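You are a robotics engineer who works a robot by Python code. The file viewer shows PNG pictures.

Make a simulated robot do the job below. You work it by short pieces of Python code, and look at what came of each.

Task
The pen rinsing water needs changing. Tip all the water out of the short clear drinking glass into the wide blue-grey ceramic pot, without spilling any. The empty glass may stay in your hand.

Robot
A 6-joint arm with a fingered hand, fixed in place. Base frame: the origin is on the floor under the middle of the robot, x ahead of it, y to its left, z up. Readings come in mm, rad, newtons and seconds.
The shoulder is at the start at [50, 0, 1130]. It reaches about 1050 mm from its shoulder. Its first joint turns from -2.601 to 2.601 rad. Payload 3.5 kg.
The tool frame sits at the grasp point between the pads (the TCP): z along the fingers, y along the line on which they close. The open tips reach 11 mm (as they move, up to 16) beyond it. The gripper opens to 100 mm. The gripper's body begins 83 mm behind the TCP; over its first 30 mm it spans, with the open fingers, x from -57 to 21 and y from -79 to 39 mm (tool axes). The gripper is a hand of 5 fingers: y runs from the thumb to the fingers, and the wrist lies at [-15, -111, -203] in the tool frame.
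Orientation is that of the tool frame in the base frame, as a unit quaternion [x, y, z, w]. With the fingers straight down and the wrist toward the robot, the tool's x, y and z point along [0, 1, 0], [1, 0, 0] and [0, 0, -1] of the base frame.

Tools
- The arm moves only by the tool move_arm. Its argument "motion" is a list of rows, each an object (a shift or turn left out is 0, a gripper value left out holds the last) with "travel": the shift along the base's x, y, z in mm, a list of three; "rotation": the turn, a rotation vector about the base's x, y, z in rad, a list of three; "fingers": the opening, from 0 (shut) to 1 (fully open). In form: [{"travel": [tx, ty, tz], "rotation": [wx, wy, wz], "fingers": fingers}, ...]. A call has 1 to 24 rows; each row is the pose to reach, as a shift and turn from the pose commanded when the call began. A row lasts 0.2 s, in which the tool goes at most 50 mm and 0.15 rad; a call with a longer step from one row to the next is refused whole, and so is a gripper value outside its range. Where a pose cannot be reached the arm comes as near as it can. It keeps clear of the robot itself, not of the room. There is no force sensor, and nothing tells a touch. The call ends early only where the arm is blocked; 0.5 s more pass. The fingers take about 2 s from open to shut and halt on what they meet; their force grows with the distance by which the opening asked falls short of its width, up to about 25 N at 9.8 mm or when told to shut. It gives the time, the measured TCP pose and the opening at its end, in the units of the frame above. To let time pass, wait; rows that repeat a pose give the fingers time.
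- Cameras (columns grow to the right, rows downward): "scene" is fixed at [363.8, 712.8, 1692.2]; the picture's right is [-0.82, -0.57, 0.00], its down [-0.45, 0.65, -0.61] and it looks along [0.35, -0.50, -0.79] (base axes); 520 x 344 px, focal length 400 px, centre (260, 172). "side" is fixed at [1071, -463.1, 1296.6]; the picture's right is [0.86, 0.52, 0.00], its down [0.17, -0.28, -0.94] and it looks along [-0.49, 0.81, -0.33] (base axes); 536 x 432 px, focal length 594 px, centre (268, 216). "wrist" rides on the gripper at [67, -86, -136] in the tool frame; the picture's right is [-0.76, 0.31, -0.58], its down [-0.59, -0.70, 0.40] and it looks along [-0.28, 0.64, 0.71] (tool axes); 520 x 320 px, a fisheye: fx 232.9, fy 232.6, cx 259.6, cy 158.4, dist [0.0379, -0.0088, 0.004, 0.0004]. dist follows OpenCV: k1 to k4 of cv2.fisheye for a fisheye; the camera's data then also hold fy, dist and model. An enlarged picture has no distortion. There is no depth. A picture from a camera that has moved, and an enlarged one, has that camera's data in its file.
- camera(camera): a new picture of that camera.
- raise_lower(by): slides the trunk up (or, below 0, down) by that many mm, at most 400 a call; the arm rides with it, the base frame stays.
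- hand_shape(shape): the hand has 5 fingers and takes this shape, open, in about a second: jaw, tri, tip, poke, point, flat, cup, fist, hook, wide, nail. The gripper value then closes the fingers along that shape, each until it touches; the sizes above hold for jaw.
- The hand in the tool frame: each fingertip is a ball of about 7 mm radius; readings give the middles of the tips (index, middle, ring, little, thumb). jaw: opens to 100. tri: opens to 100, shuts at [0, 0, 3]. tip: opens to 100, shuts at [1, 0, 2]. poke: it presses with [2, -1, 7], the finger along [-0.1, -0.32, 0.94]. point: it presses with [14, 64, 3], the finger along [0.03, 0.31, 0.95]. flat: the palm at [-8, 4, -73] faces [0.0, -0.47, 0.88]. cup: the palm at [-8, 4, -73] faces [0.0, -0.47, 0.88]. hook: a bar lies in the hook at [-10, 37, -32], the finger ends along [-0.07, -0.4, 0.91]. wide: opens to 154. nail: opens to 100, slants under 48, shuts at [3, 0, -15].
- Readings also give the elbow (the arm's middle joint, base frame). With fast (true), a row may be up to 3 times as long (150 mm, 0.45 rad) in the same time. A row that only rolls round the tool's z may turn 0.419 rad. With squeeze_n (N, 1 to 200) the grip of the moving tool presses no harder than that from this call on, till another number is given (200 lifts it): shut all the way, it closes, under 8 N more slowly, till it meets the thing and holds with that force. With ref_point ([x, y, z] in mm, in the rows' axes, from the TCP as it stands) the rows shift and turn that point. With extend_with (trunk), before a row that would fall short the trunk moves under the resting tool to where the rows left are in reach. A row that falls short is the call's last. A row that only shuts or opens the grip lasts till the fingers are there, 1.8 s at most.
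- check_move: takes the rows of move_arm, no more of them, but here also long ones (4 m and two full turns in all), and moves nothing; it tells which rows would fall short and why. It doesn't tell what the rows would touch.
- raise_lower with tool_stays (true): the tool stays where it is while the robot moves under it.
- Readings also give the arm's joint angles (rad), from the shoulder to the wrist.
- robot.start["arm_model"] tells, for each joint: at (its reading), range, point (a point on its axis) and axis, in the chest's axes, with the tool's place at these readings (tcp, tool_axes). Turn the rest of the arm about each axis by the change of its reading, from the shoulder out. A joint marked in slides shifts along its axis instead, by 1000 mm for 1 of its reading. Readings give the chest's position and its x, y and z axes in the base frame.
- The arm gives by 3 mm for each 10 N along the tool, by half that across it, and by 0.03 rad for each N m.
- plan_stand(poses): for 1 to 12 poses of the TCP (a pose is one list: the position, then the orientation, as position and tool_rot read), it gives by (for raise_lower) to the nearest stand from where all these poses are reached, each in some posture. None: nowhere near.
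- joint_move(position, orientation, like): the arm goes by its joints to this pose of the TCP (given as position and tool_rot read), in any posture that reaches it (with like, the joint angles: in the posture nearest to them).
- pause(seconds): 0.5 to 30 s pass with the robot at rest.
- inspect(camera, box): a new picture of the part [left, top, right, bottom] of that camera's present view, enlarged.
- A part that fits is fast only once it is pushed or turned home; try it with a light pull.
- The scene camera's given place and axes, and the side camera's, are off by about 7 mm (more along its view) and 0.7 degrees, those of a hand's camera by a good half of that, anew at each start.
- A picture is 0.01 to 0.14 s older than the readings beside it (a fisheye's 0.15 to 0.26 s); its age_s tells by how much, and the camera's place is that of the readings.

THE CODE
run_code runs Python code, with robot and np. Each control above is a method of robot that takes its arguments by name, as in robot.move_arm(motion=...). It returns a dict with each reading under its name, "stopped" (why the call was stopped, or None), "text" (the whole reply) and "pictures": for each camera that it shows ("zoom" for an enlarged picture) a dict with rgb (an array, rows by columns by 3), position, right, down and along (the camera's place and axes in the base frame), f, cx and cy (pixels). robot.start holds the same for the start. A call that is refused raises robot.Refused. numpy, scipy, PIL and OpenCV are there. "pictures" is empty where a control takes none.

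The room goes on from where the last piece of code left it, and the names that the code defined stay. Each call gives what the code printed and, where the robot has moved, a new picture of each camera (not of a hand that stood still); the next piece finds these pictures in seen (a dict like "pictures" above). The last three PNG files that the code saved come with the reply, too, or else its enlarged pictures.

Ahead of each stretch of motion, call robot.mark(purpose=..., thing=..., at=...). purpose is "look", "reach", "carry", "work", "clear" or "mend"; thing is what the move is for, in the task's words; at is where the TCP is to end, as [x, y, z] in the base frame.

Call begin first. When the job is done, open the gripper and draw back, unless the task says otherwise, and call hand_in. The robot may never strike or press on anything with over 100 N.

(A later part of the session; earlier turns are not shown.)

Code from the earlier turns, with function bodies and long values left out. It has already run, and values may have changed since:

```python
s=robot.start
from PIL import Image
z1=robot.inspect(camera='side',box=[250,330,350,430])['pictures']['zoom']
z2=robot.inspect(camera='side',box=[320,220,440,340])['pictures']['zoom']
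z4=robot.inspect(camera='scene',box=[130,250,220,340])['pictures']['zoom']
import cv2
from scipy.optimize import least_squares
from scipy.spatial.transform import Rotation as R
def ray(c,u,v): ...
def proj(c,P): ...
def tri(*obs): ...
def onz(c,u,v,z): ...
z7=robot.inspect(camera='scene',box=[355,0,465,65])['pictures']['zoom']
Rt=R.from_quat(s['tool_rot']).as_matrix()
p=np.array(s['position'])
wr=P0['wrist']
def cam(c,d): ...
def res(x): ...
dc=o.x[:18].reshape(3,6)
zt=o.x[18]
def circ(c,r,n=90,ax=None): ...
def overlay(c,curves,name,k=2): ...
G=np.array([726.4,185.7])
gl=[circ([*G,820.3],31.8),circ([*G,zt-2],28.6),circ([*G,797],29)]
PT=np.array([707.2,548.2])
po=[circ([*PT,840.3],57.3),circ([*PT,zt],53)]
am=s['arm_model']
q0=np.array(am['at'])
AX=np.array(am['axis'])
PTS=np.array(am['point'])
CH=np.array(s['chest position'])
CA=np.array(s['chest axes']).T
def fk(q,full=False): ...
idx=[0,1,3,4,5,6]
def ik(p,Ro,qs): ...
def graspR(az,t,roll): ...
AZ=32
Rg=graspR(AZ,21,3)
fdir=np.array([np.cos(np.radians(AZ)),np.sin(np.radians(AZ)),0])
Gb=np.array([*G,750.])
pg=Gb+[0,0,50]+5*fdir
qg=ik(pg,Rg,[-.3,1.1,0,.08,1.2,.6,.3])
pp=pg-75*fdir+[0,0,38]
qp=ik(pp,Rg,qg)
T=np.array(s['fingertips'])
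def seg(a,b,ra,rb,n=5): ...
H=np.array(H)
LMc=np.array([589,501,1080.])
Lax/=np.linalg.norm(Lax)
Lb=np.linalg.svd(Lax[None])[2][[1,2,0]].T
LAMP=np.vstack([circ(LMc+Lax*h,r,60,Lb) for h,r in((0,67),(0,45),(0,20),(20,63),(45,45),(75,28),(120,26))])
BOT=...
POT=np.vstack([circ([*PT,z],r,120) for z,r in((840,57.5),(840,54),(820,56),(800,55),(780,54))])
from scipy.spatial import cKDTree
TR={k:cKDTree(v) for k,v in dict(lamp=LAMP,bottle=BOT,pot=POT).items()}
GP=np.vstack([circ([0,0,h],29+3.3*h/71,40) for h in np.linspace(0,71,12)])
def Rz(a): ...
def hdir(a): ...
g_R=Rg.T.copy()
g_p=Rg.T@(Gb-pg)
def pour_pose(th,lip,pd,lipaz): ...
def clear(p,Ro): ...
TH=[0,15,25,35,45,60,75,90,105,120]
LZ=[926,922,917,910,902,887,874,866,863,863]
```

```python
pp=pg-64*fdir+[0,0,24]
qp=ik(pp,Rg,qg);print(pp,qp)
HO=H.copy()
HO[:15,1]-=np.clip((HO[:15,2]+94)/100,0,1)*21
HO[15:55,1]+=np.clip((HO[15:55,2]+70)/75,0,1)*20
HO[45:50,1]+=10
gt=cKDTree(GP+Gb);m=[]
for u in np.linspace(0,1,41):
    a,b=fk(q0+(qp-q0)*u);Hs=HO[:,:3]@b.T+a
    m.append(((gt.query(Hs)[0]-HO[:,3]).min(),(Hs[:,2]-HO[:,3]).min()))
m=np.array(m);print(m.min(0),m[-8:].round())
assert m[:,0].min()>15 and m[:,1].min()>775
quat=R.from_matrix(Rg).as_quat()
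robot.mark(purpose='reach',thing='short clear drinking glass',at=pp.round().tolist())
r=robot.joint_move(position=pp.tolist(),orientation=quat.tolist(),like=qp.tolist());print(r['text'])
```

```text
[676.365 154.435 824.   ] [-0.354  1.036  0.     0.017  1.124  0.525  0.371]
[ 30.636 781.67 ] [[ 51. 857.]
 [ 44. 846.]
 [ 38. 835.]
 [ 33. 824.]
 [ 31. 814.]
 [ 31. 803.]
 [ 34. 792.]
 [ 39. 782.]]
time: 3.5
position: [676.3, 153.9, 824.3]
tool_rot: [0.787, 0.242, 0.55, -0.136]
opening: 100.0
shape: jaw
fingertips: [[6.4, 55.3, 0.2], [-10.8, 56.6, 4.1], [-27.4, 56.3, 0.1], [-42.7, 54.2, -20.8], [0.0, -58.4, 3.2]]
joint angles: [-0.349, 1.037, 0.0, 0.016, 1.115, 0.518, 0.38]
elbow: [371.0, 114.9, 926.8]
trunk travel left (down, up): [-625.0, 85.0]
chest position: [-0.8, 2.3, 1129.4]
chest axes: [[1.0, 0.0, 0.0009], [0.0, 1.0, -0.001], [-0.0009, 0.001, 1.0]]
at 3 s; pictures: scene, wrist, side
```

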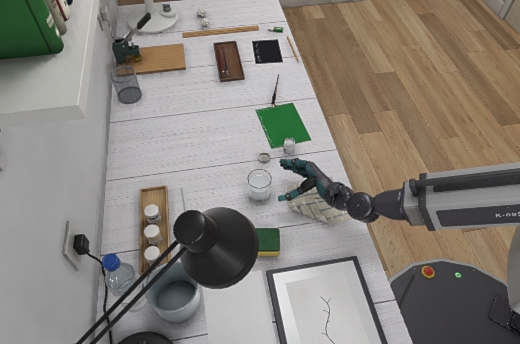

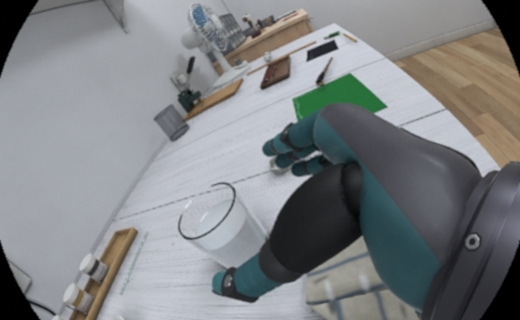

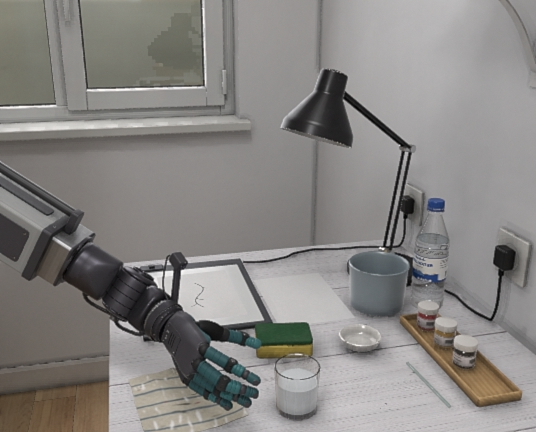

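```python
def pose(r): return np.array(r['position']),R.from_quat(r['tool_rot']).as_matrix()
p1,R1=pose(r);tips1=np.array(r['fingertips'])@R1.T+p1;print(tips1)
b1=robot.inspect(camera='wrist',box=[165,170,285,290])['pictures']['zoom']
b2=robot.inspect(camera='side',box=[170,310,330,432])['pictures']['zoom']
b3=robot.inspect(camera='scene',box=[240,145,340,215])['pictures']['zoom']
dW_p=Rt.T@dc[2,:3];dW_r=Rt.T@dc[2,3:]
def wcam(c,Ro): return cam(c,np.r_[Ro@dW_p,Ro@dW_r])
gl=[circ([*G,820.3],31.6),circ([*G,750],28.8)]
overlay(wcam(b1,R1),gl+[tips1],'o1.png');overlay(cam(b2,dc[1]),gl+[circ(t,7,16) for t in tips1],'o2.png');overlay(cam(b3,dc[0]),gl+[circ(t,7,16) for t in tips1],'o3.png')
```

```text
[[707.602 108.71  833.083]
 [706.649 105.503 815.718]
 [698.687  99.99  801.652]
 [676.597  88.175 794.742]
 [647.847 204.828 820.109]]
at 3 s; pictures: o1.png, o2.png, o3.png
```

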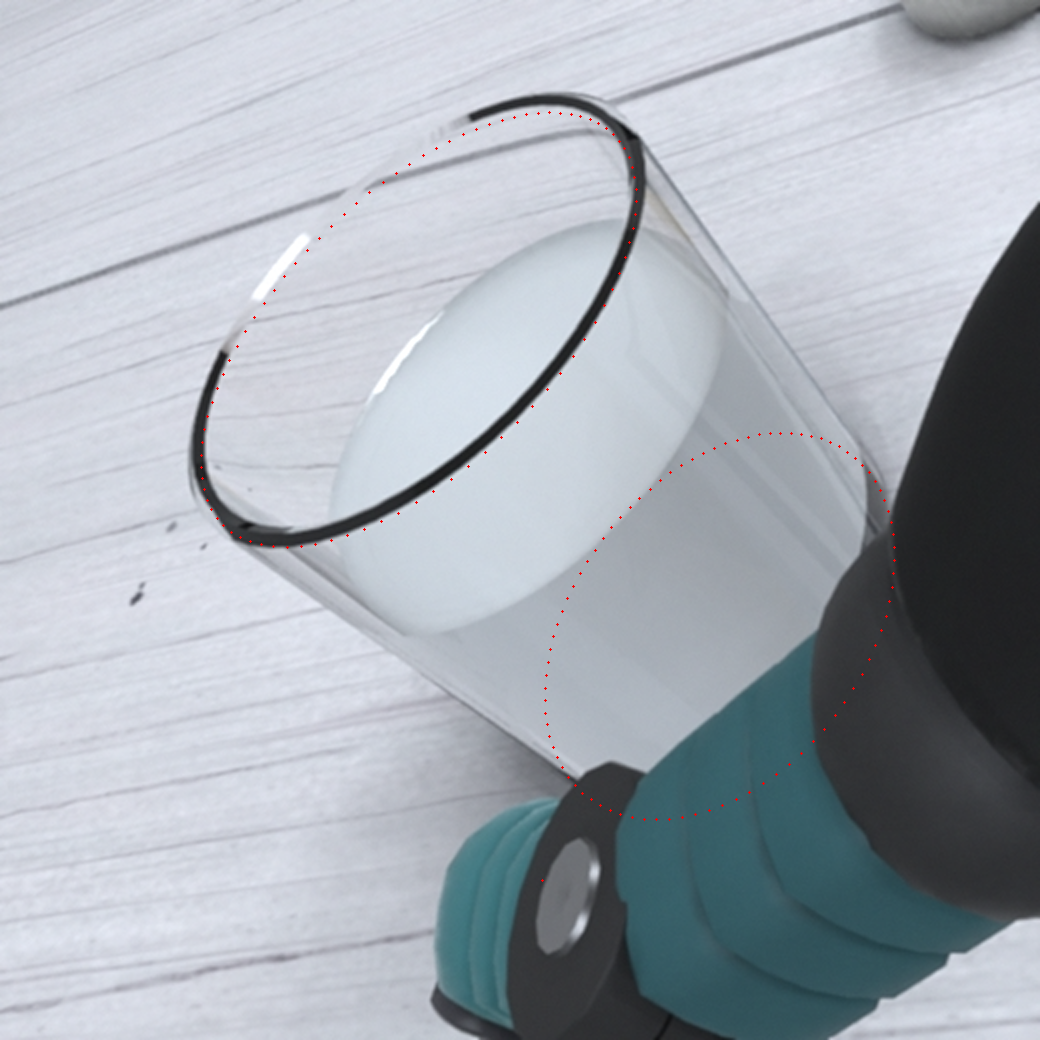

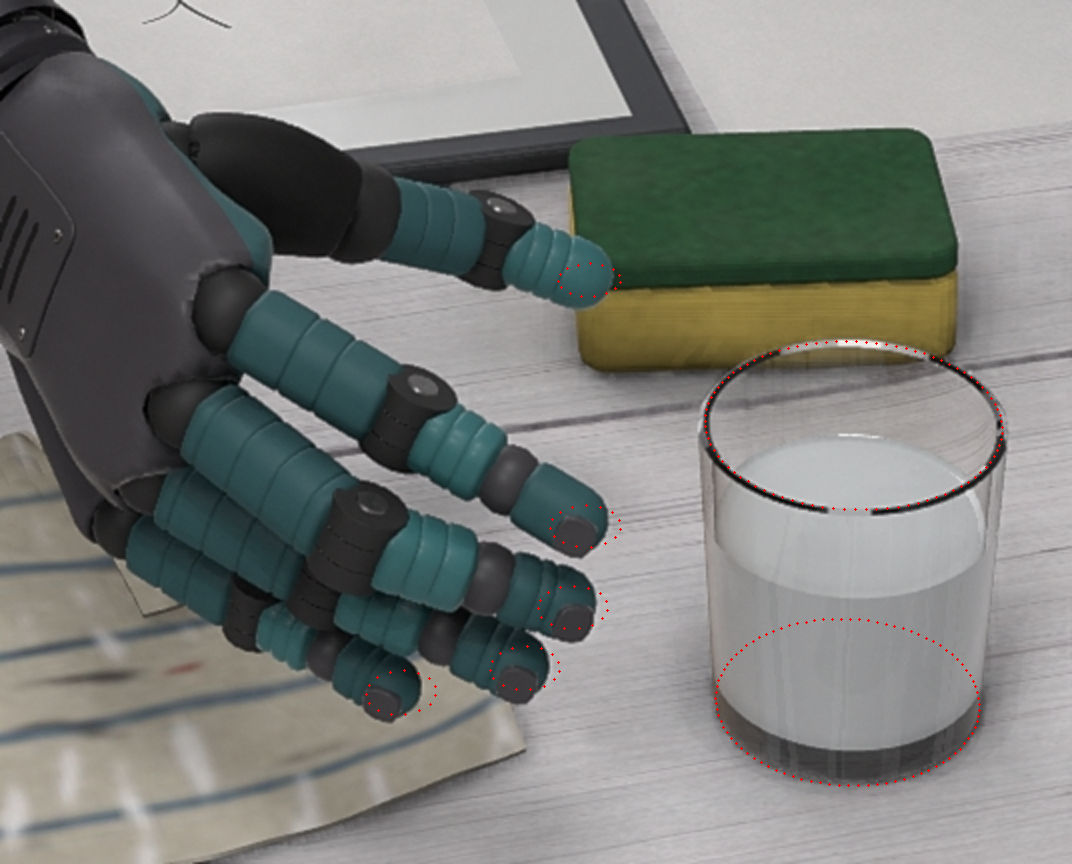

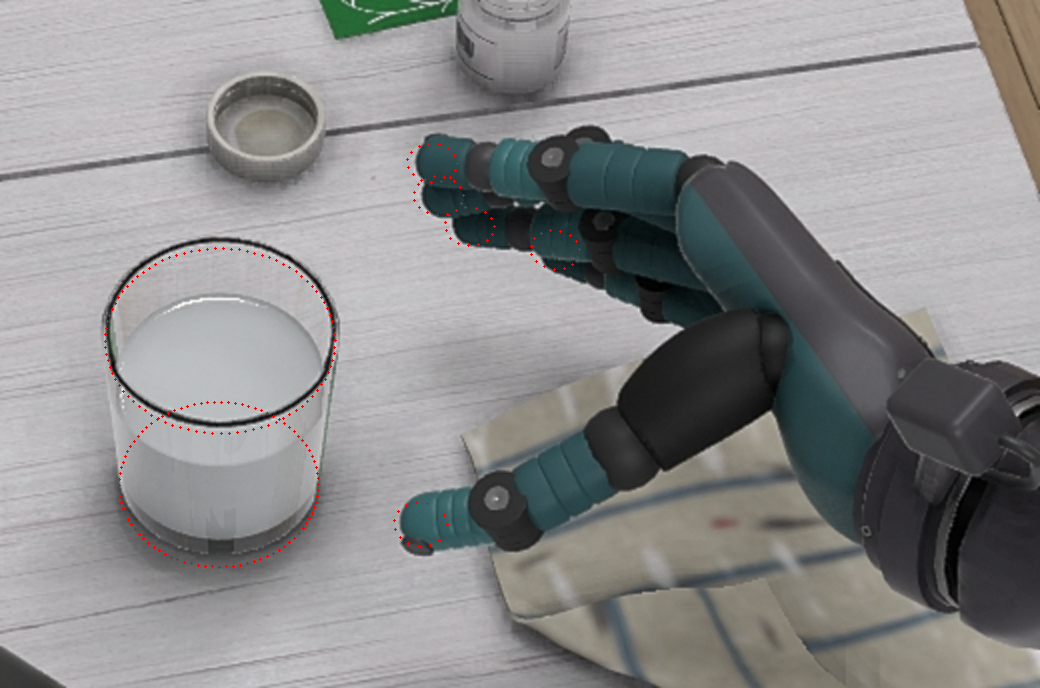

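```python
G=np.array([727.5,184.8]);Gb=np.array([*G,750.5])
pg=np.array([*G,800.])+5*fdir
cur_p,cur_R=pp.copy(),Rg.copy()
def rows_for(poses,fing=None):
    rows=[]
    for i,(p_,Ro) in enumerate(poses):
        row=dict(travel=(p_-cur_p).round(2).tolist(),rotation=R.from_matrix(Ro@cur_R.T).as_rotvec().round(5).tolist())
        if fing is not None: row['fingers']=fing[i]
        rows.append(row)
    return rows
us=[.15,.42,.70,.91,1,1]
poses=[(pp+(pg-pp)*u,Rg) for u in us]+[(pg,Rg)]
rows=rows_for(poses,[1,1,1,.95,.88,.8,0])
robot.mark(purpose='reach',thing='short clear drinking glass',at=pg.round().tolist())
r=robot.move_arm(motion=rows,squeeze_n=18);print(r['text'])
cur_p=pg.copy()
```

```text
time: 6.4
position: [733.0, 185.8, 800.1]
tool_rot: [0.787, 0.242, 0.55, -0.136]
opening: 67.9
shape: jaw
fingertips: [[6.0, 40.3, 3.7], [-10.4, 35.0, 3.6], [-27.2, 36.6, 0.0], [-42.6, 47.1, -16.7], [0.0, -45.0, 3.2]]
joint angles: [-0.372, 1.058, 0.0, 0.084, 1.175, 0.527, 0.325]
elbow: [427.7, 149.4, 900.5]
joints allow a turn about the tool's z of: [1.047, -4.538]
trunk travel left (down, up): [-625.0, 85.0]
chest position: [-0.7, 2.4, 1129.4]
chest axes: [[1.0, 0.0, 0.0008], [0.0, 1.0, -0.001], [-0.0008, 0.001, 1.0]]
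at 7 s; pictures: scene, wrist, side
```

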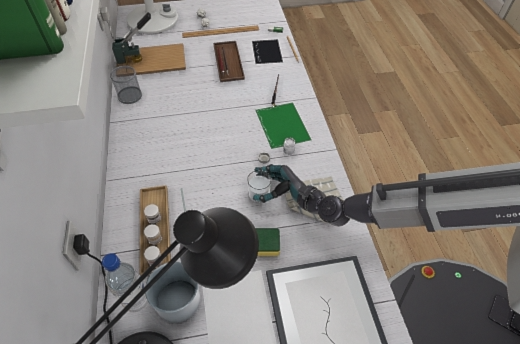

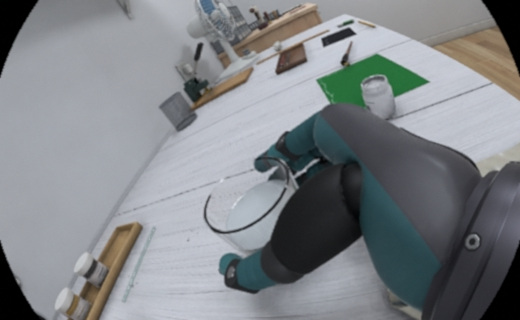

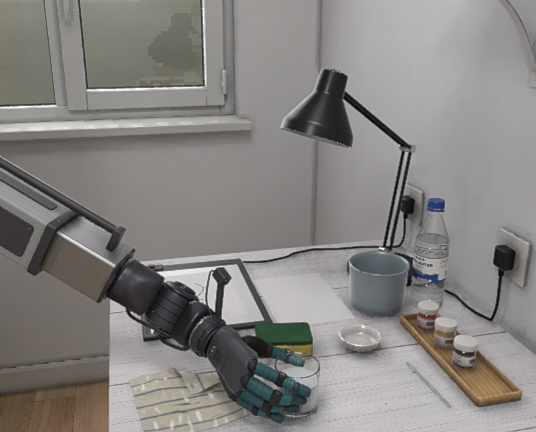

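```python
p2,R2=pose(r);tips2=np.array(r['fingertips'])@R2.T+p2;print(tips2,np.linalg.norm(tips2[:,:2]-G,axis=1))
c1=robot.inspect(camera='wrist',box=[190,140,340,300])['pictures']['zoom']
c2=robot.inspect(camera='side',box=[200,320,340,432])['pictures']['zoom']
rr=robot.inspect(camera='scene',box=[235,155,315,215]);c3=rr['pictures']['zoom'];print(rr['text'])
gl=[circ([*G,821],31.6),circ([*G,751],28.8)]
overlay(wcam(c1,R2),gl+[tips2],'o1.png');overlay(cam(c2,dc[1]),gl,'o2.png');overlay(cam(c3,dc[0]),gl,'o3.png')
```

```text
[[759.028 154.886 806.476]
 [751.589 155.523 790.942]
 [744.9   148.549 776.646]
 [732.837 128.074 768.8  ]
 [711.664 225.396 796.608]] [43.461 37.913 40.211 56.977 43.575]
5.73 times; it has an f, cx and cy of its own
at 7 s; pictures: o1.png, o2.png, o3.png
```

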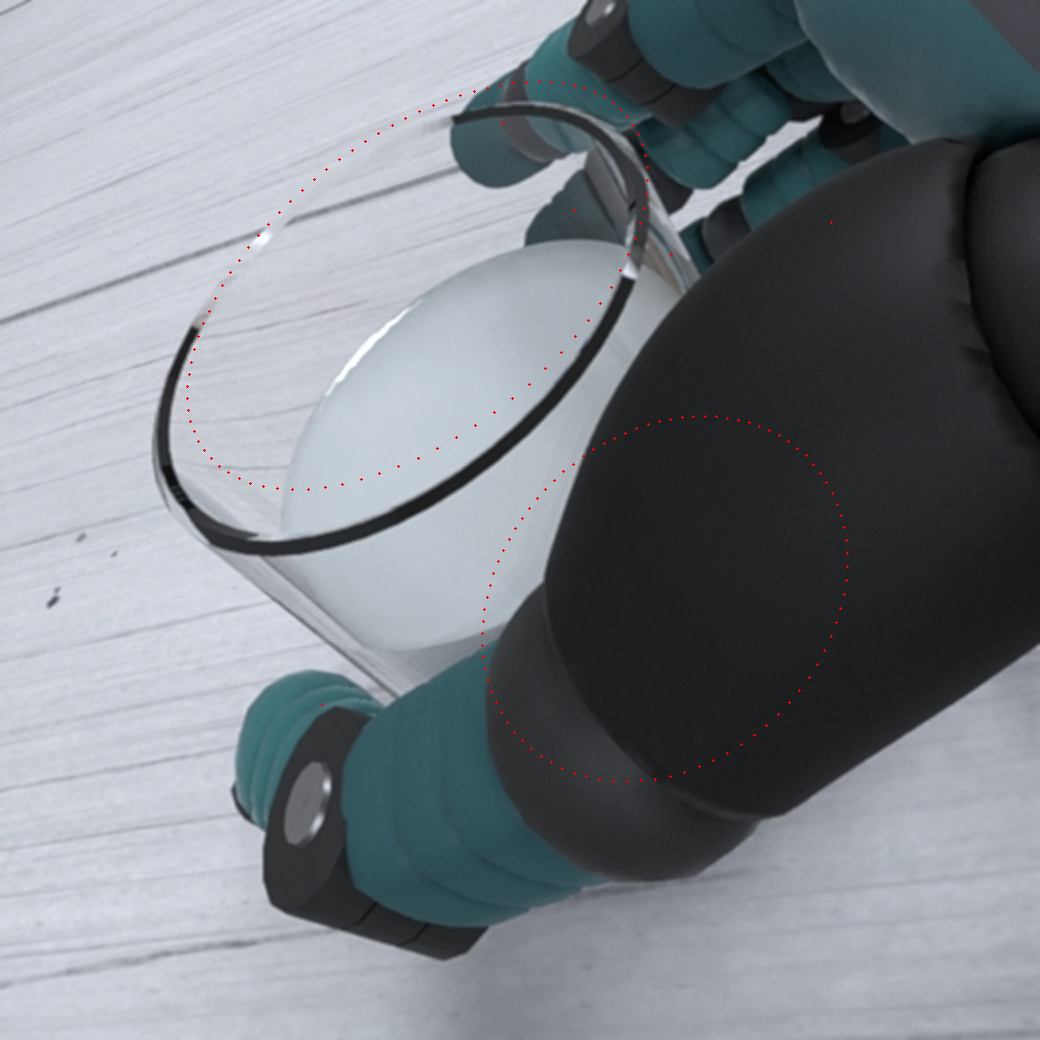

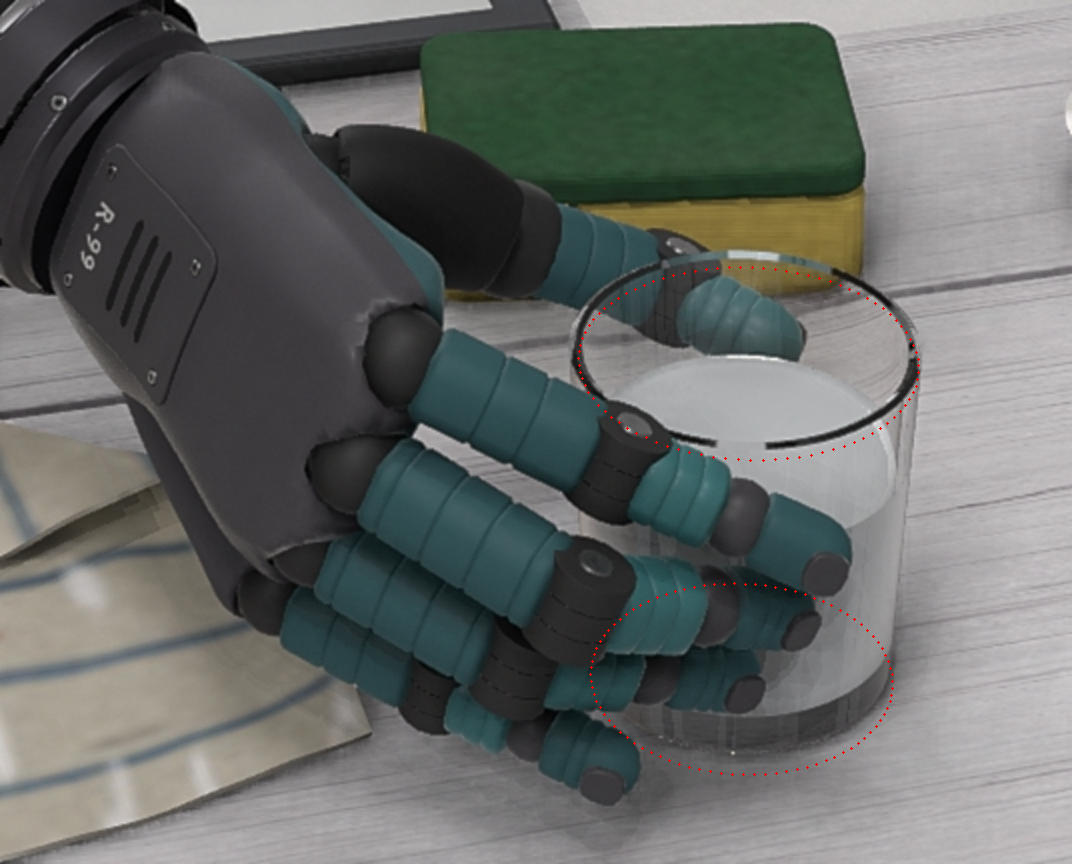

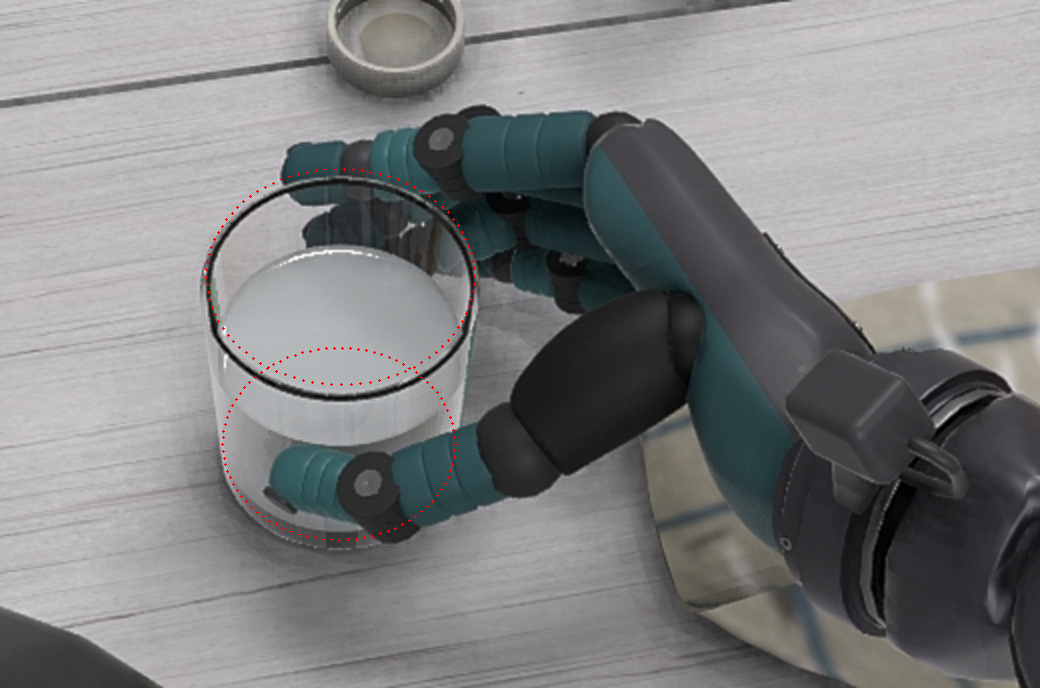

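```python
r=robot.pause(seconds=0.5);print(r['text'])
d1=robot.inspect(camera='wrist',box=[195,145,305,255])['pictures']['zoom']
d2=robot.inspect(camera='side',box=[245,340,335,430])['pictures']['zoom']
d3=robot.inspect(camera='scene',box=[238,160,295,210])['pictures']['zoom']
for n,c in (('o1',d1),('o2',d2),('o3',d3)): overlay(c,[],n+'.png')
```

```text
time: 7.3
position: [733.0, 185.7, 800.0]
tool_rot: [0.787, 0.242, 0.55, -0.137]
opening: 55.3
shape: jaw
fingertips: [[4.8, 32.8, 4.3], [-10.8, 32.6, 3.6], [-26.7, 31.5, 0.3], [-42.8, 32.5, -12.2], [0.6, -38.8, 3.2]]
joint angles: [-0.372, 1.058, 0.0, 0.084, 1.175, 0.527, 0.325]
elbow: [427.7, 149.4, 900.5]
trunk travel left (down, up): [-625.0, 85.0]
chest position: [-0.6, 2.4, 1129.4]
chest axes: [[1.0, 0.0, 0.0007], [0.0, 1.0, -0.001], [-0.0007, 0.001, 1.0]]
at 7 s; pictures: scene, wrist, side, o1.png, o2.png, o3.png
```

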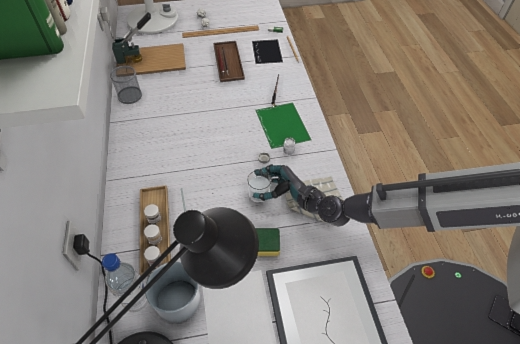

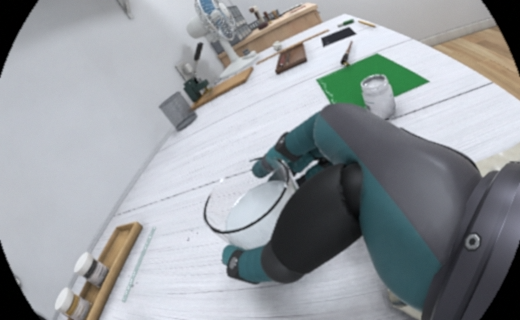

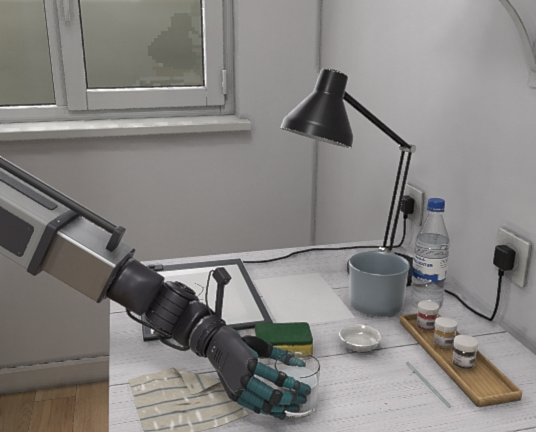

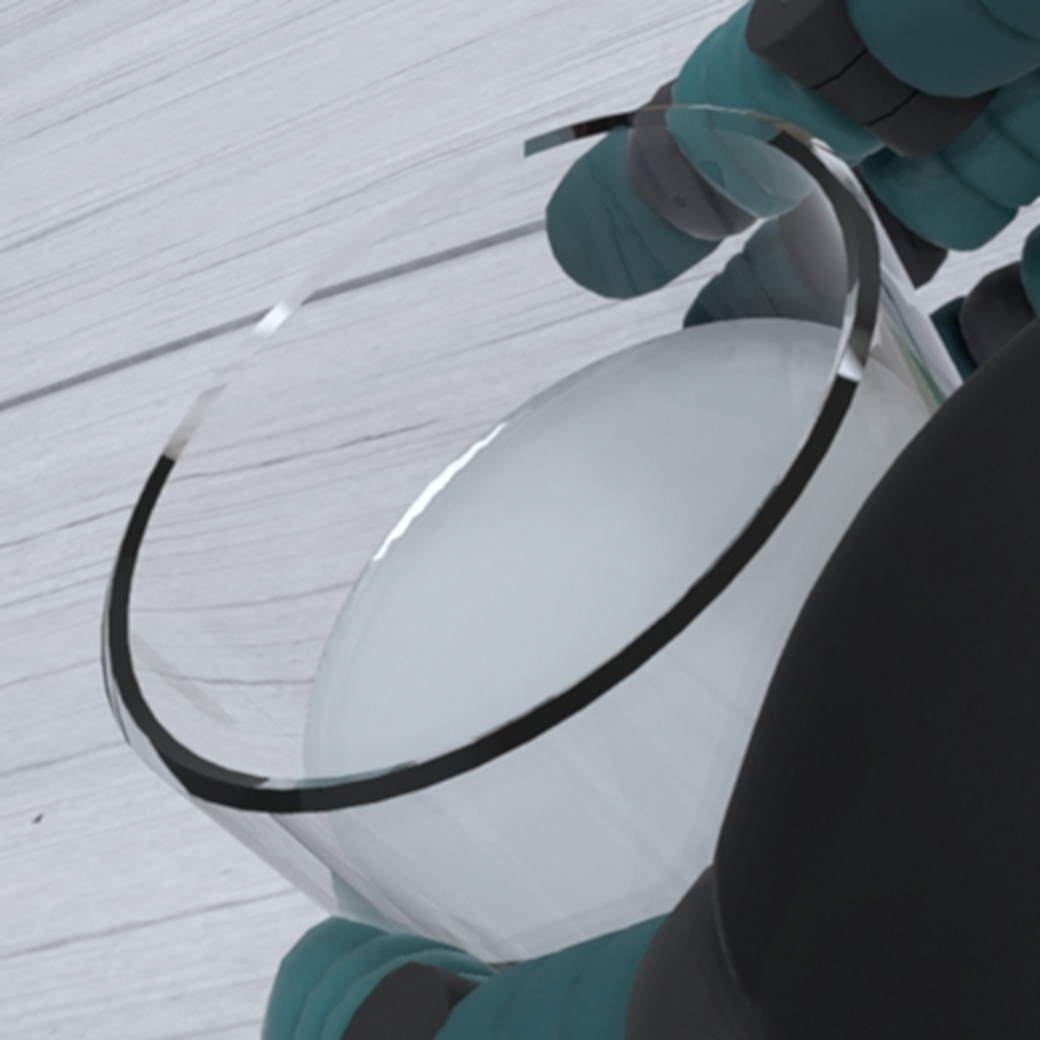

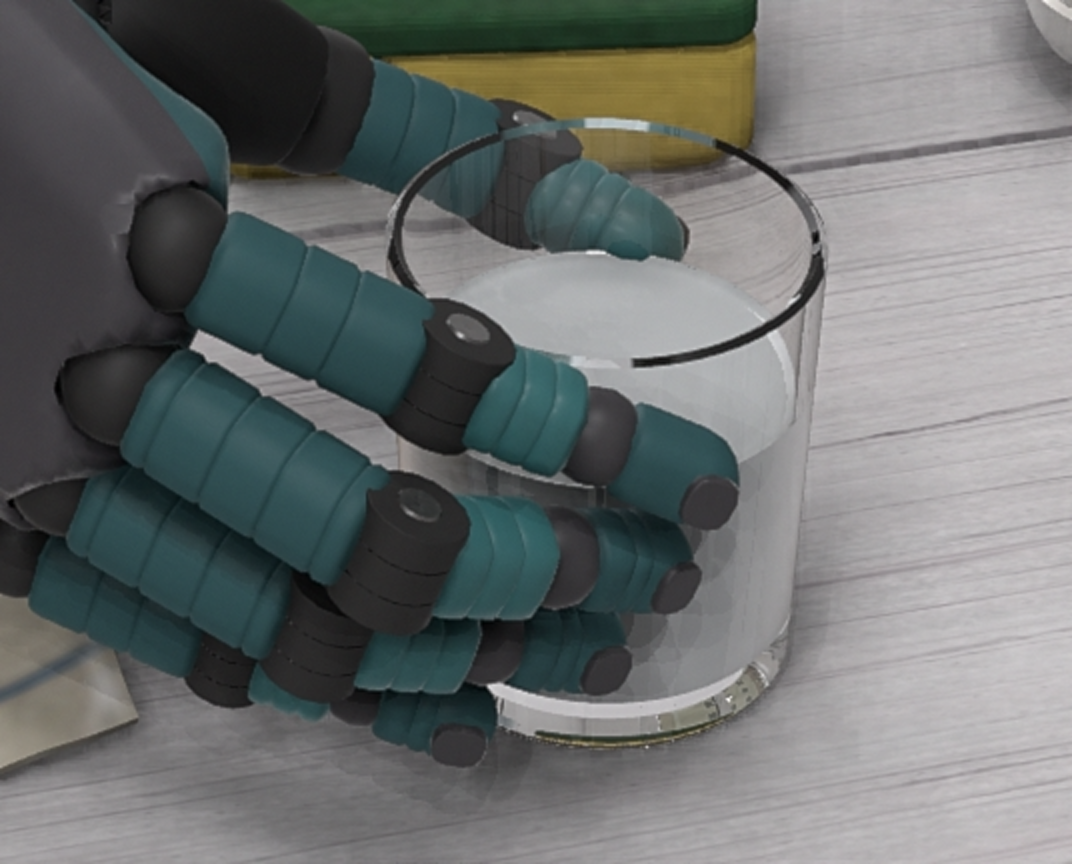

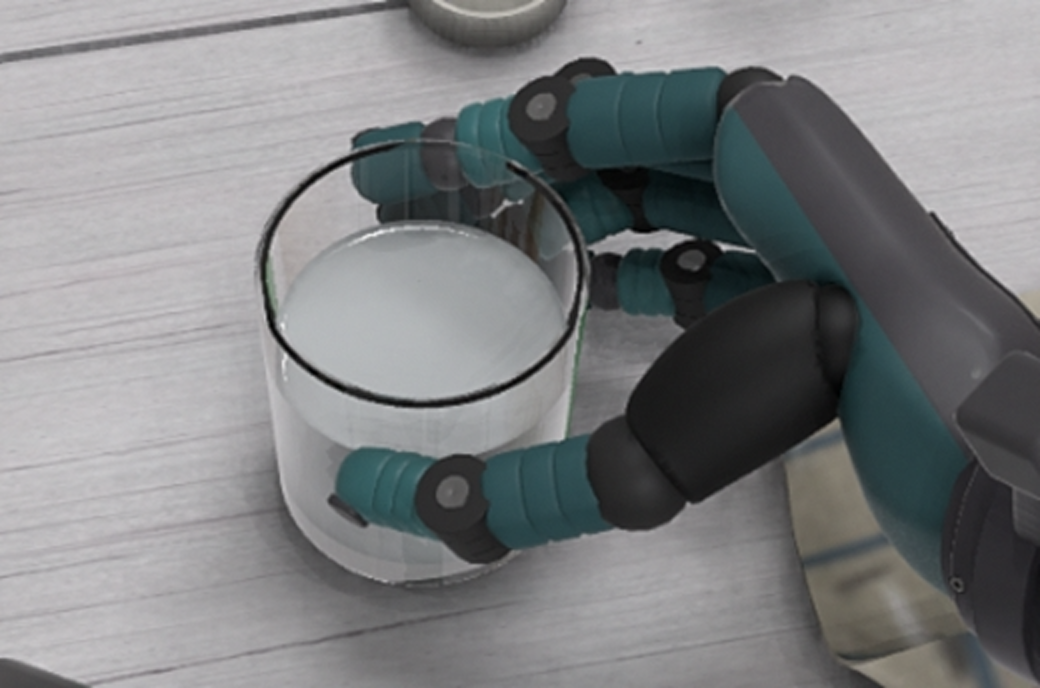

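```python
p2,R2=pose(r)
rimW=np.array([(170,460),(130,550),(118,630),(135,710),(200,783),(290,800),(400,781),(500,745),(600,683),(700,600),(780,505),(830,420),(862,300),(860,230),(830,170),(700,110),(600,125),(530,148),(275,318),(200,410)])/2
rimD=np.array([(397,225),(430,170),(500,136),(610,124),(720,145),(790,190),(818,245),(800,300),(740,342),(640,362),(410,285)])/2
rimS=np.array([(265,265),(290,200),(350,157),(420,143),(520,168),(570,220),(583,275),(560,345),(500,390),(425,402),(340,383),(285,335)])/2
botD=np.array([(540,738),(620,746),(700,735),(760,705),(787,665)])/2
botS=np.array([(290,510),(330,558),(410,585),(490,570)])/2
def glassc(x,h,rad):
    M=R.from_rotvec([x[3],x[4],0]).as_matrix()
    return circ(x[:3]+M@np.array([0,0,h-71]),rad,720,M)
def dist(c,cu,pts): return cKDTree(proj(c,cu)).query(pts)[0]
cs=(wcam(d1,R2),cam(d2,dc[1]),cam(d3,dc[0]))
def f(x):
    rim=glassc(x,71,x[5]);bot=glassc(x,0,28.8)
    sh=lambda c,k:cam(c,np.r_[k[0]*np.array(c['right'])+k[1]*np.array(c['down']),0,0,0])
    cd,cs_=sh(cs[1],x[6:8]),sh(cs[2],x[8:10])
    return np.r_[dist(cs[0],rim,rimW)/2,dist(cd,rim,rimD),dist(cs_,rim,rimS),dist(cd,bot,botD)/1.5,dist(cs_,bot,botS)/1.5,x[6:10]/1.5]
o=least_squares(f,[725,190,821,0.01,0.01,31.5,0,0,0,0],x_scale=[1,1,1,.02,.02,1,1,1,1,1],diff_step=None)
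print(o.x,np.sqrt((o.fun**2).mean()),np.degrees(o.x[3:5]))
gx=o.x.copy()
cv_=[glassc(gx,71,gx[5])[::8],glassc(gx,0,28.8)[::8]]
for n,c in zip(('o1','o2','o3'),cs): overlay(c,cv_,n+'.png')
```

```text
[722.717 189.207 822.24   -0.001   0.     31.64   -1.466  -2.396   0.874   2.708] 1.2328607098935664 [-0.065  0.005]
at 7 s; pictures: o1.png, o2.png, o3.png
```

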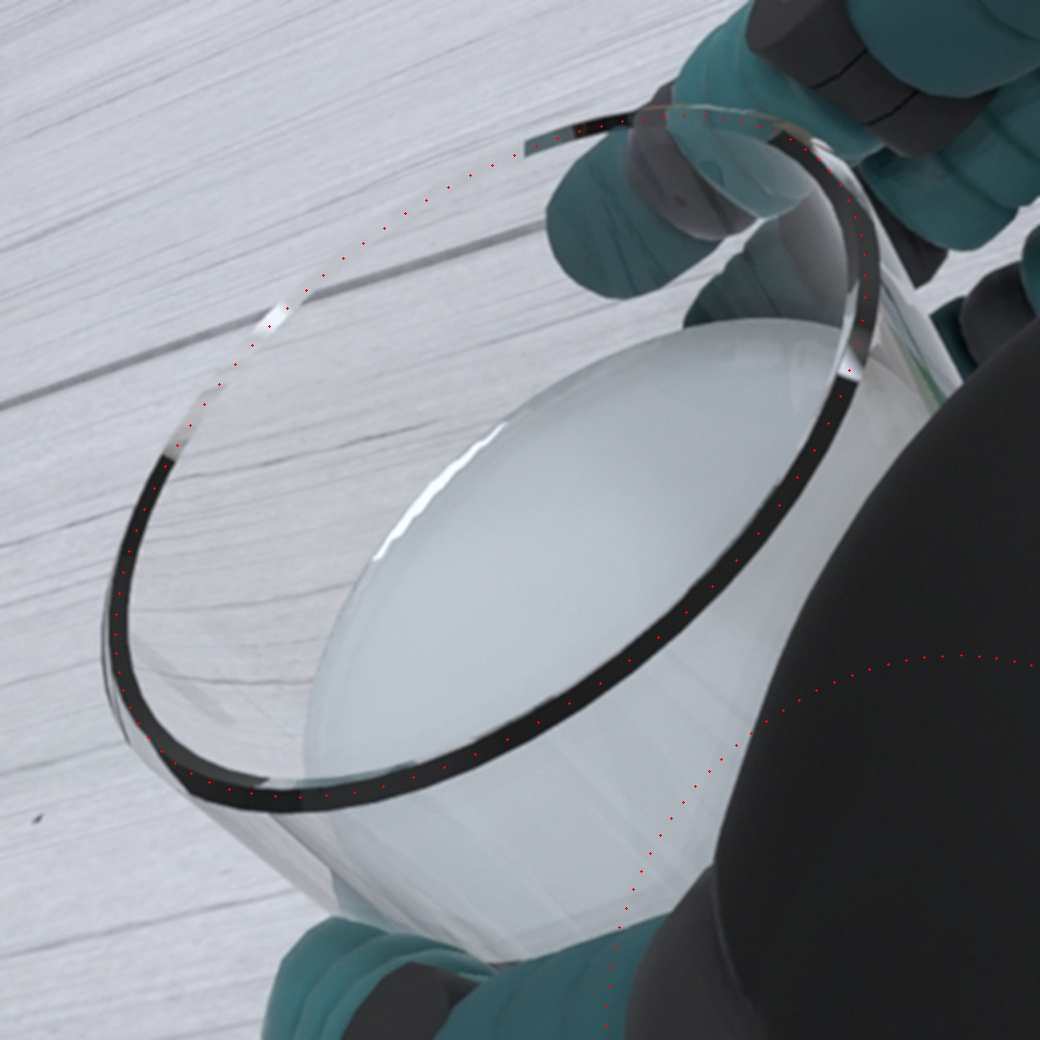

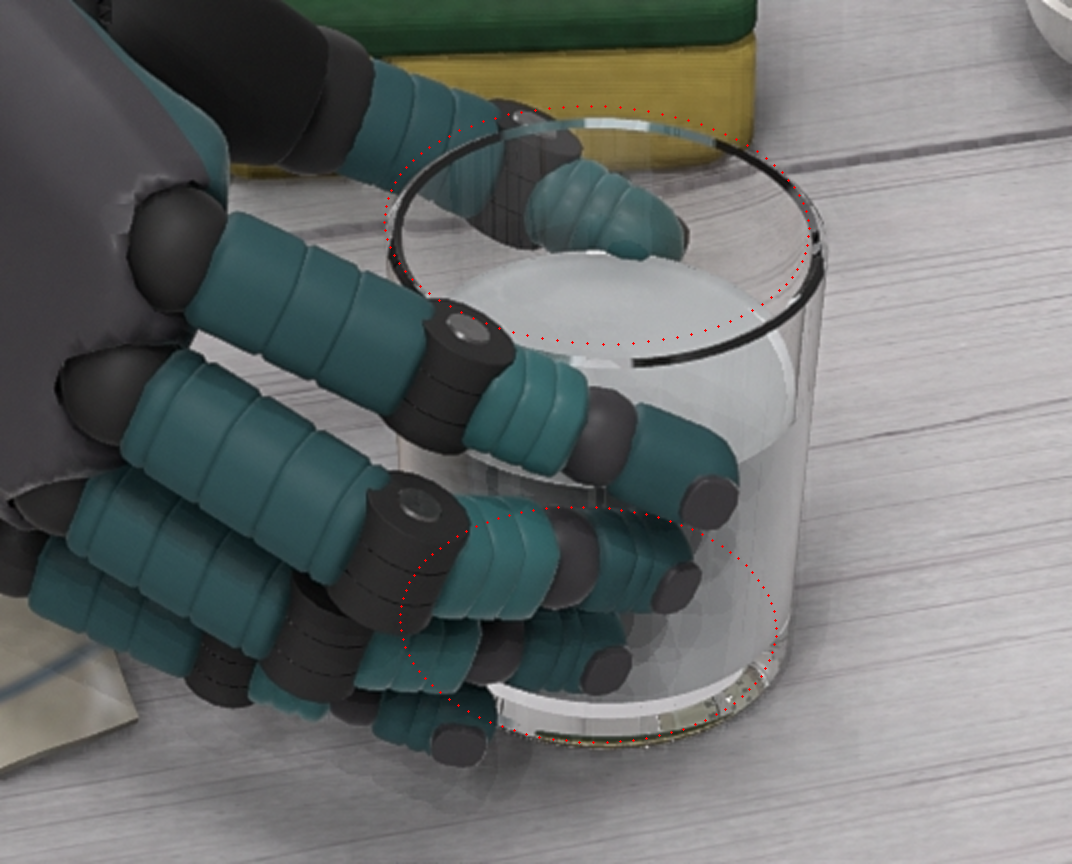

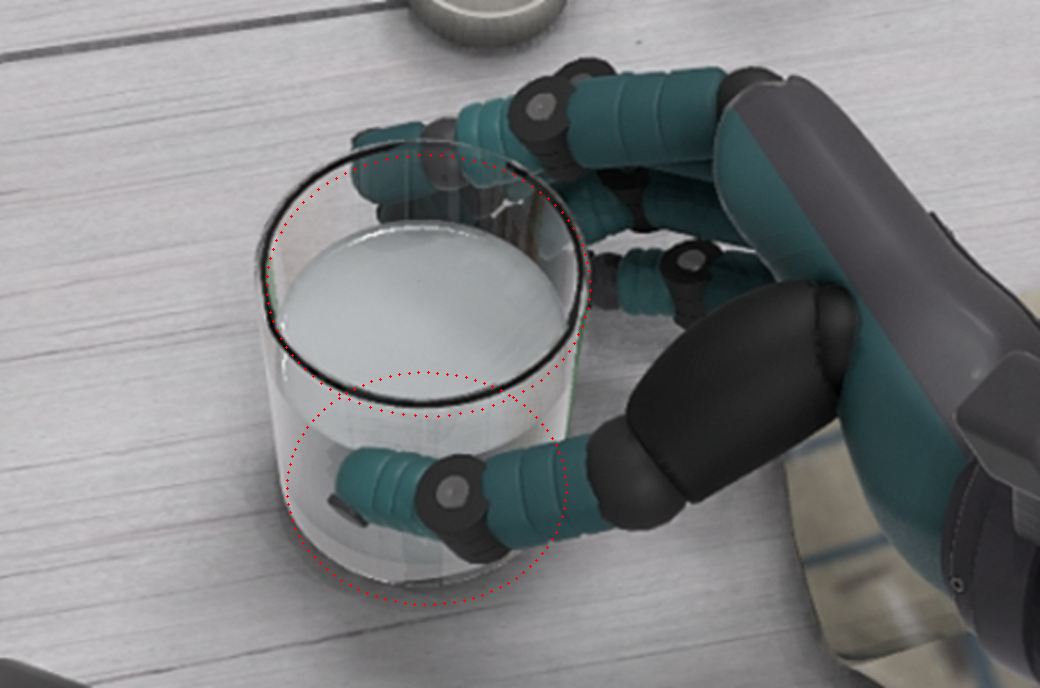

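```python
g_R=R2.T.copy();g_p=R2.T@(np.array([723.8,188.6,750.8])-p2);print(g_p)
PD=112;LA=AZ+90-33
pe,Re=pour_pose(8,np.array([*PT,926])-16*hdir(PD),PD,LA)
_,Re0=pour_pose(0,np.array([*PT,926])-16*hdir(PD),PD,LA)
def mj(u): u=np.clip(u,0,1);return u**3*(10-15*u+6*u*u)
N=20;poses=[];q=qg;prev=cur_p
yaw=R.from_matrix(Re0@cur_R.T).as_rotvec();tl=R.from_matrix(Re@Re0.T).as_rotvec()
for i in range(1,N+1):
    t=i*.2
    a=mj((t-.4)/3.6);b=mj(t/1.9)
    p_=np.r_[cur_p[:2]+(pe[:2]-cur_p[:2])*a,cur_p[2]+(pe[2]-cur_p[2])*b]
    Ro=R.from_rotvec(tl*mj((t-2.6)/1.4)).as_matrix()@R.from_rotvec(yaw*a).as_matrix()@cur_R
    poses.append((p_,Ro));q=ik(p_,Ro,q)
    print(i,p_.round(),round(np.linalg.norm(p_-prev)),q.round(2),clear(p_,Ro));prev=p_
rows=rows_for(poses)
ck=robot.check_move(motion=rows);print(ck['text'])
```

```text
[-47.774  -9.835  11.6  ]
1 [732. 187. 801.] 1 [-0.38  1.06  0.    0.08  1.18  0.53  0.31] {'lamp': (260, 362), 'bottle': (344, 351), 'pot': (263, 269)}
2 [732. 187. 807.] 6 [-0.38  1.07  0.    0.08  1.2   0.53  0.3 ] {'lamp': (256, 357), 'bottle': (344, 351), 'pot': (262, 269)}
3 [732. 188. 820.] 13 [-0.38  1.09  0.    0.07  1.23  0.52  0.26] {'lamp': (248, 348), 'bottle': (344, 350), 'pot': (261, 268)}
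4 [732. 191. 839.] 19 [-0.38  1.12  0.    0.07  1.28  0.51  0.2 ] {'lamp': (235, 333), 'bottle': (341, 347), 'pot': (257, 265)}
5 [732. 199. 860.] 23 [-0.39  1.16  0.    0.06  1.35  0.51  0.12] {'lamp': (218, 313), 'bottle': (334, 340), 'pot': (250, 259)}
6 [732. 212. 880.] 24 [-0.41  1.19  0.    0.06  1.42  0.5   0.05] {'lamp': (199, 291), 'bottle': (321, 327), 'pot': (239, 247)}
7 [732. 230. 896.] 24 [-0.43  1.23  0.    0.06  1.48  0.49 -0.02] {'lamp': (179, 267), 'bottle': (304, 310), 'pot': (225, 230)}
8 [733. 254. 906.] 25 [-0.46  1.25  0.    0.06  1.51  0.49 -0.06] {'lamp': (157, 245), 'bottle': (282, 287), 'pot': (205, 207)}
9 [733. 281. 909.] 28 [-0.49  1.26  0.    0.07  1.54  0.49 -0.09] {'lamp': (136, 225), 'bottle': (255, 260), 'pot': (180, 180)}
10 [733. 312. 909.] 31 [-0.53  1.27  0.    0.08  1.55  0.48 -0.1 ] {'lamp': (114, 206), 'bottle': (227, 230), 'pot': (152, 150)}
11 [734. 345. 909.] 33 [-0.56  1.27  0.    0.09  1.56  0.48 -0.12] {'lamp': (93, 189), 'bottle': (197, 199), 'pot': (124, 118)}
12 [734. 378. 909.] 33 [-0.6   1.28  0.    0.11  1.57  0.47 -0.13] {'lamp': (73, 174), 'bottle': (167, 168), 'pot': (97, 87)}
13 [734. 409. 909.] 31 [-0.62  1.29  0.    0.12  1.58  0.46 -0.15] {'lamp': (59, 163), 'bottle': (140, 139), 'pot': (76, 58)}
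14 [735. 436. 909.] 28 [-0.65  1.3   0.    0.14  1.59  0.45 -0.17] {'lamp': (50, 154), 'bottle': (117, 113), 'pot': (62, 34)}
15 [735. 460. 909.] 24 [-0.67  1.3   0.    0.15  1.6   0.44 -0.19] {'lamp': (44, 149), 'bottle': (98, 91), 'pot': (56, 20)}
16 [735. 479. 909.] 18 [-0.69  1.31  0.    0.16  1.6   0.44 -0.23] {'lamp': (40, 146), 'bottle': (84, 75), 'pot': (56, 19)}
17 [735. 491. 909.] 13 [-0.7   1.31  0.    0.17  1.6   0.45 -0.26] {'lamp': (36, 145), 'bottle': (75, 63), 'pot': (52, 18)}
18 [736. 499. 909.] 8 [-0.71  1.31  0.    0.17  1.59  0.46 -0.29] {'lamp': (35, 145), 'bottle': (70, 57), 'pot': (48, 18)}
19 [736. 502. 909.] 3 [-0.71  1.31  0.    0.17  1.59  0.46 -0.31] {'lamp': (35, 144), 'bottle': (68, 54), 'pot': (47, 19)}
20 [736. 503. 909.] 0 [-0.71  1.31  0.    0.17  1.59  0.46 -0.31] {'lamp': (35, 144), 'bottle': (68, 54), 'pot': (47, 19)}
every row is in reach
fingertips at the last pose, as now bent (base frame): [[765.0, 489.0, 917.0], [763.0, 483.0, 903.0], [758.0, 473.0, 890.0], [750.0, 457.0, 881.0], [706.0, 527.0, 902.0]]
at 7 s; pictures: scene, wrist, side
```

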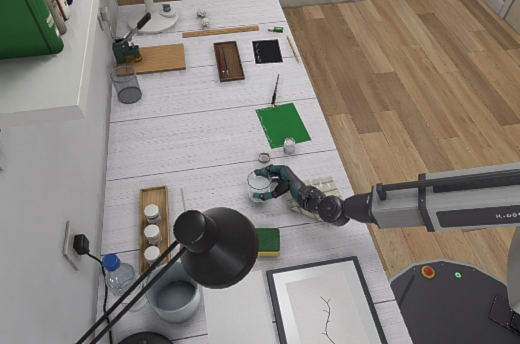

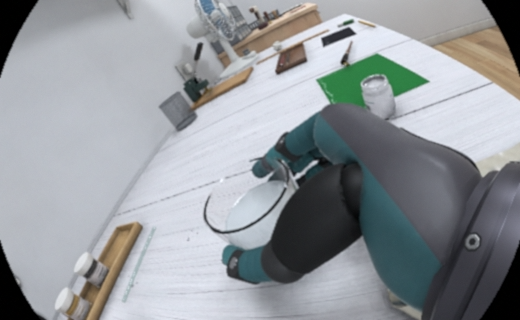

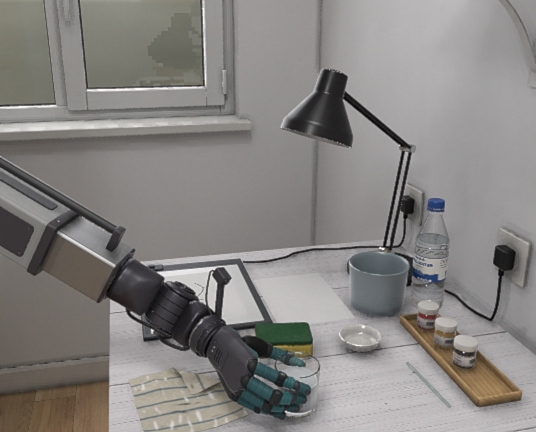

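```python
robot.mark(purpose='carry',thing='short clear drinking glass',at=pe.round().tolist())
r=robot.move_arm(motion=rows);print(r['text'])
cur_p,cur_R=pe.copy(),Re.copy()
p3,R3=pose(r);print(p3-pe,R.from_matrix(R3@Re.T).as_rotvec())
e1=robot.inspect(camera='wrist',box=[130,140,310,320])['pictures']['zoom']
e2=robot.inspect(camera='side',box=[290,170,450,325])['pictures']['zoom']
e3=robot.inspect(camera='scene',box=[125,230,235,330])['pictures']['zoom']
def gl_now(p_,Ro): return [(circ([0,0,h],rad)@g_R.T+g_p)@Ro.T+p_ for h,rad in((71,31.6),(0,28.8))]
cv_=gl_now(p3,R3)+[circ([*PT,840.3],56)]
overlay(wcam(e1,R3),cv_,'o1.png');overlay(cam(e2,dc[1]),cv_,'o2.png');overlay(cam(e3,dc[0]),cv_,'o3.png')
```

```text
time: 11.6
position: [737.7, 501.3, 908.5]
tool_rot: [0.724, 0.431, 0.504, -0.188]
opening: 46.9
shape: jaw
fingertips: [[5.5, 30.5, 3.6], [-10.9, 28.5, 4.5], [-27.9, 31.7, 0.1], [-41.8, 26.8, -11.7], [1.2, -36.5, 3.6]]
joint angles: [-0.71, 1.312, 0.0, 0.175, 1.59, 0.457, -0.305]
elbow: [455.9, 350.0, 987.0]
joints allow a turn about the tool's z of: [1.047, -4.363]
trunk travel left (down, up): [-625.0, 85.0]
chest position: [-1.2, 1.1, 1128.4]
chest axes: [[1.0, 0.0, 0.0006], [0.0, 1.0, -0.0017], [-0.0006, 0.0017, 1.0]]
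[ 2.093 -1.28  -0.677] [ 0.004  0.002 -0.001]
at 12 s; pictures: scene, wrist, side, o1.png, o2.png, o3.png
```

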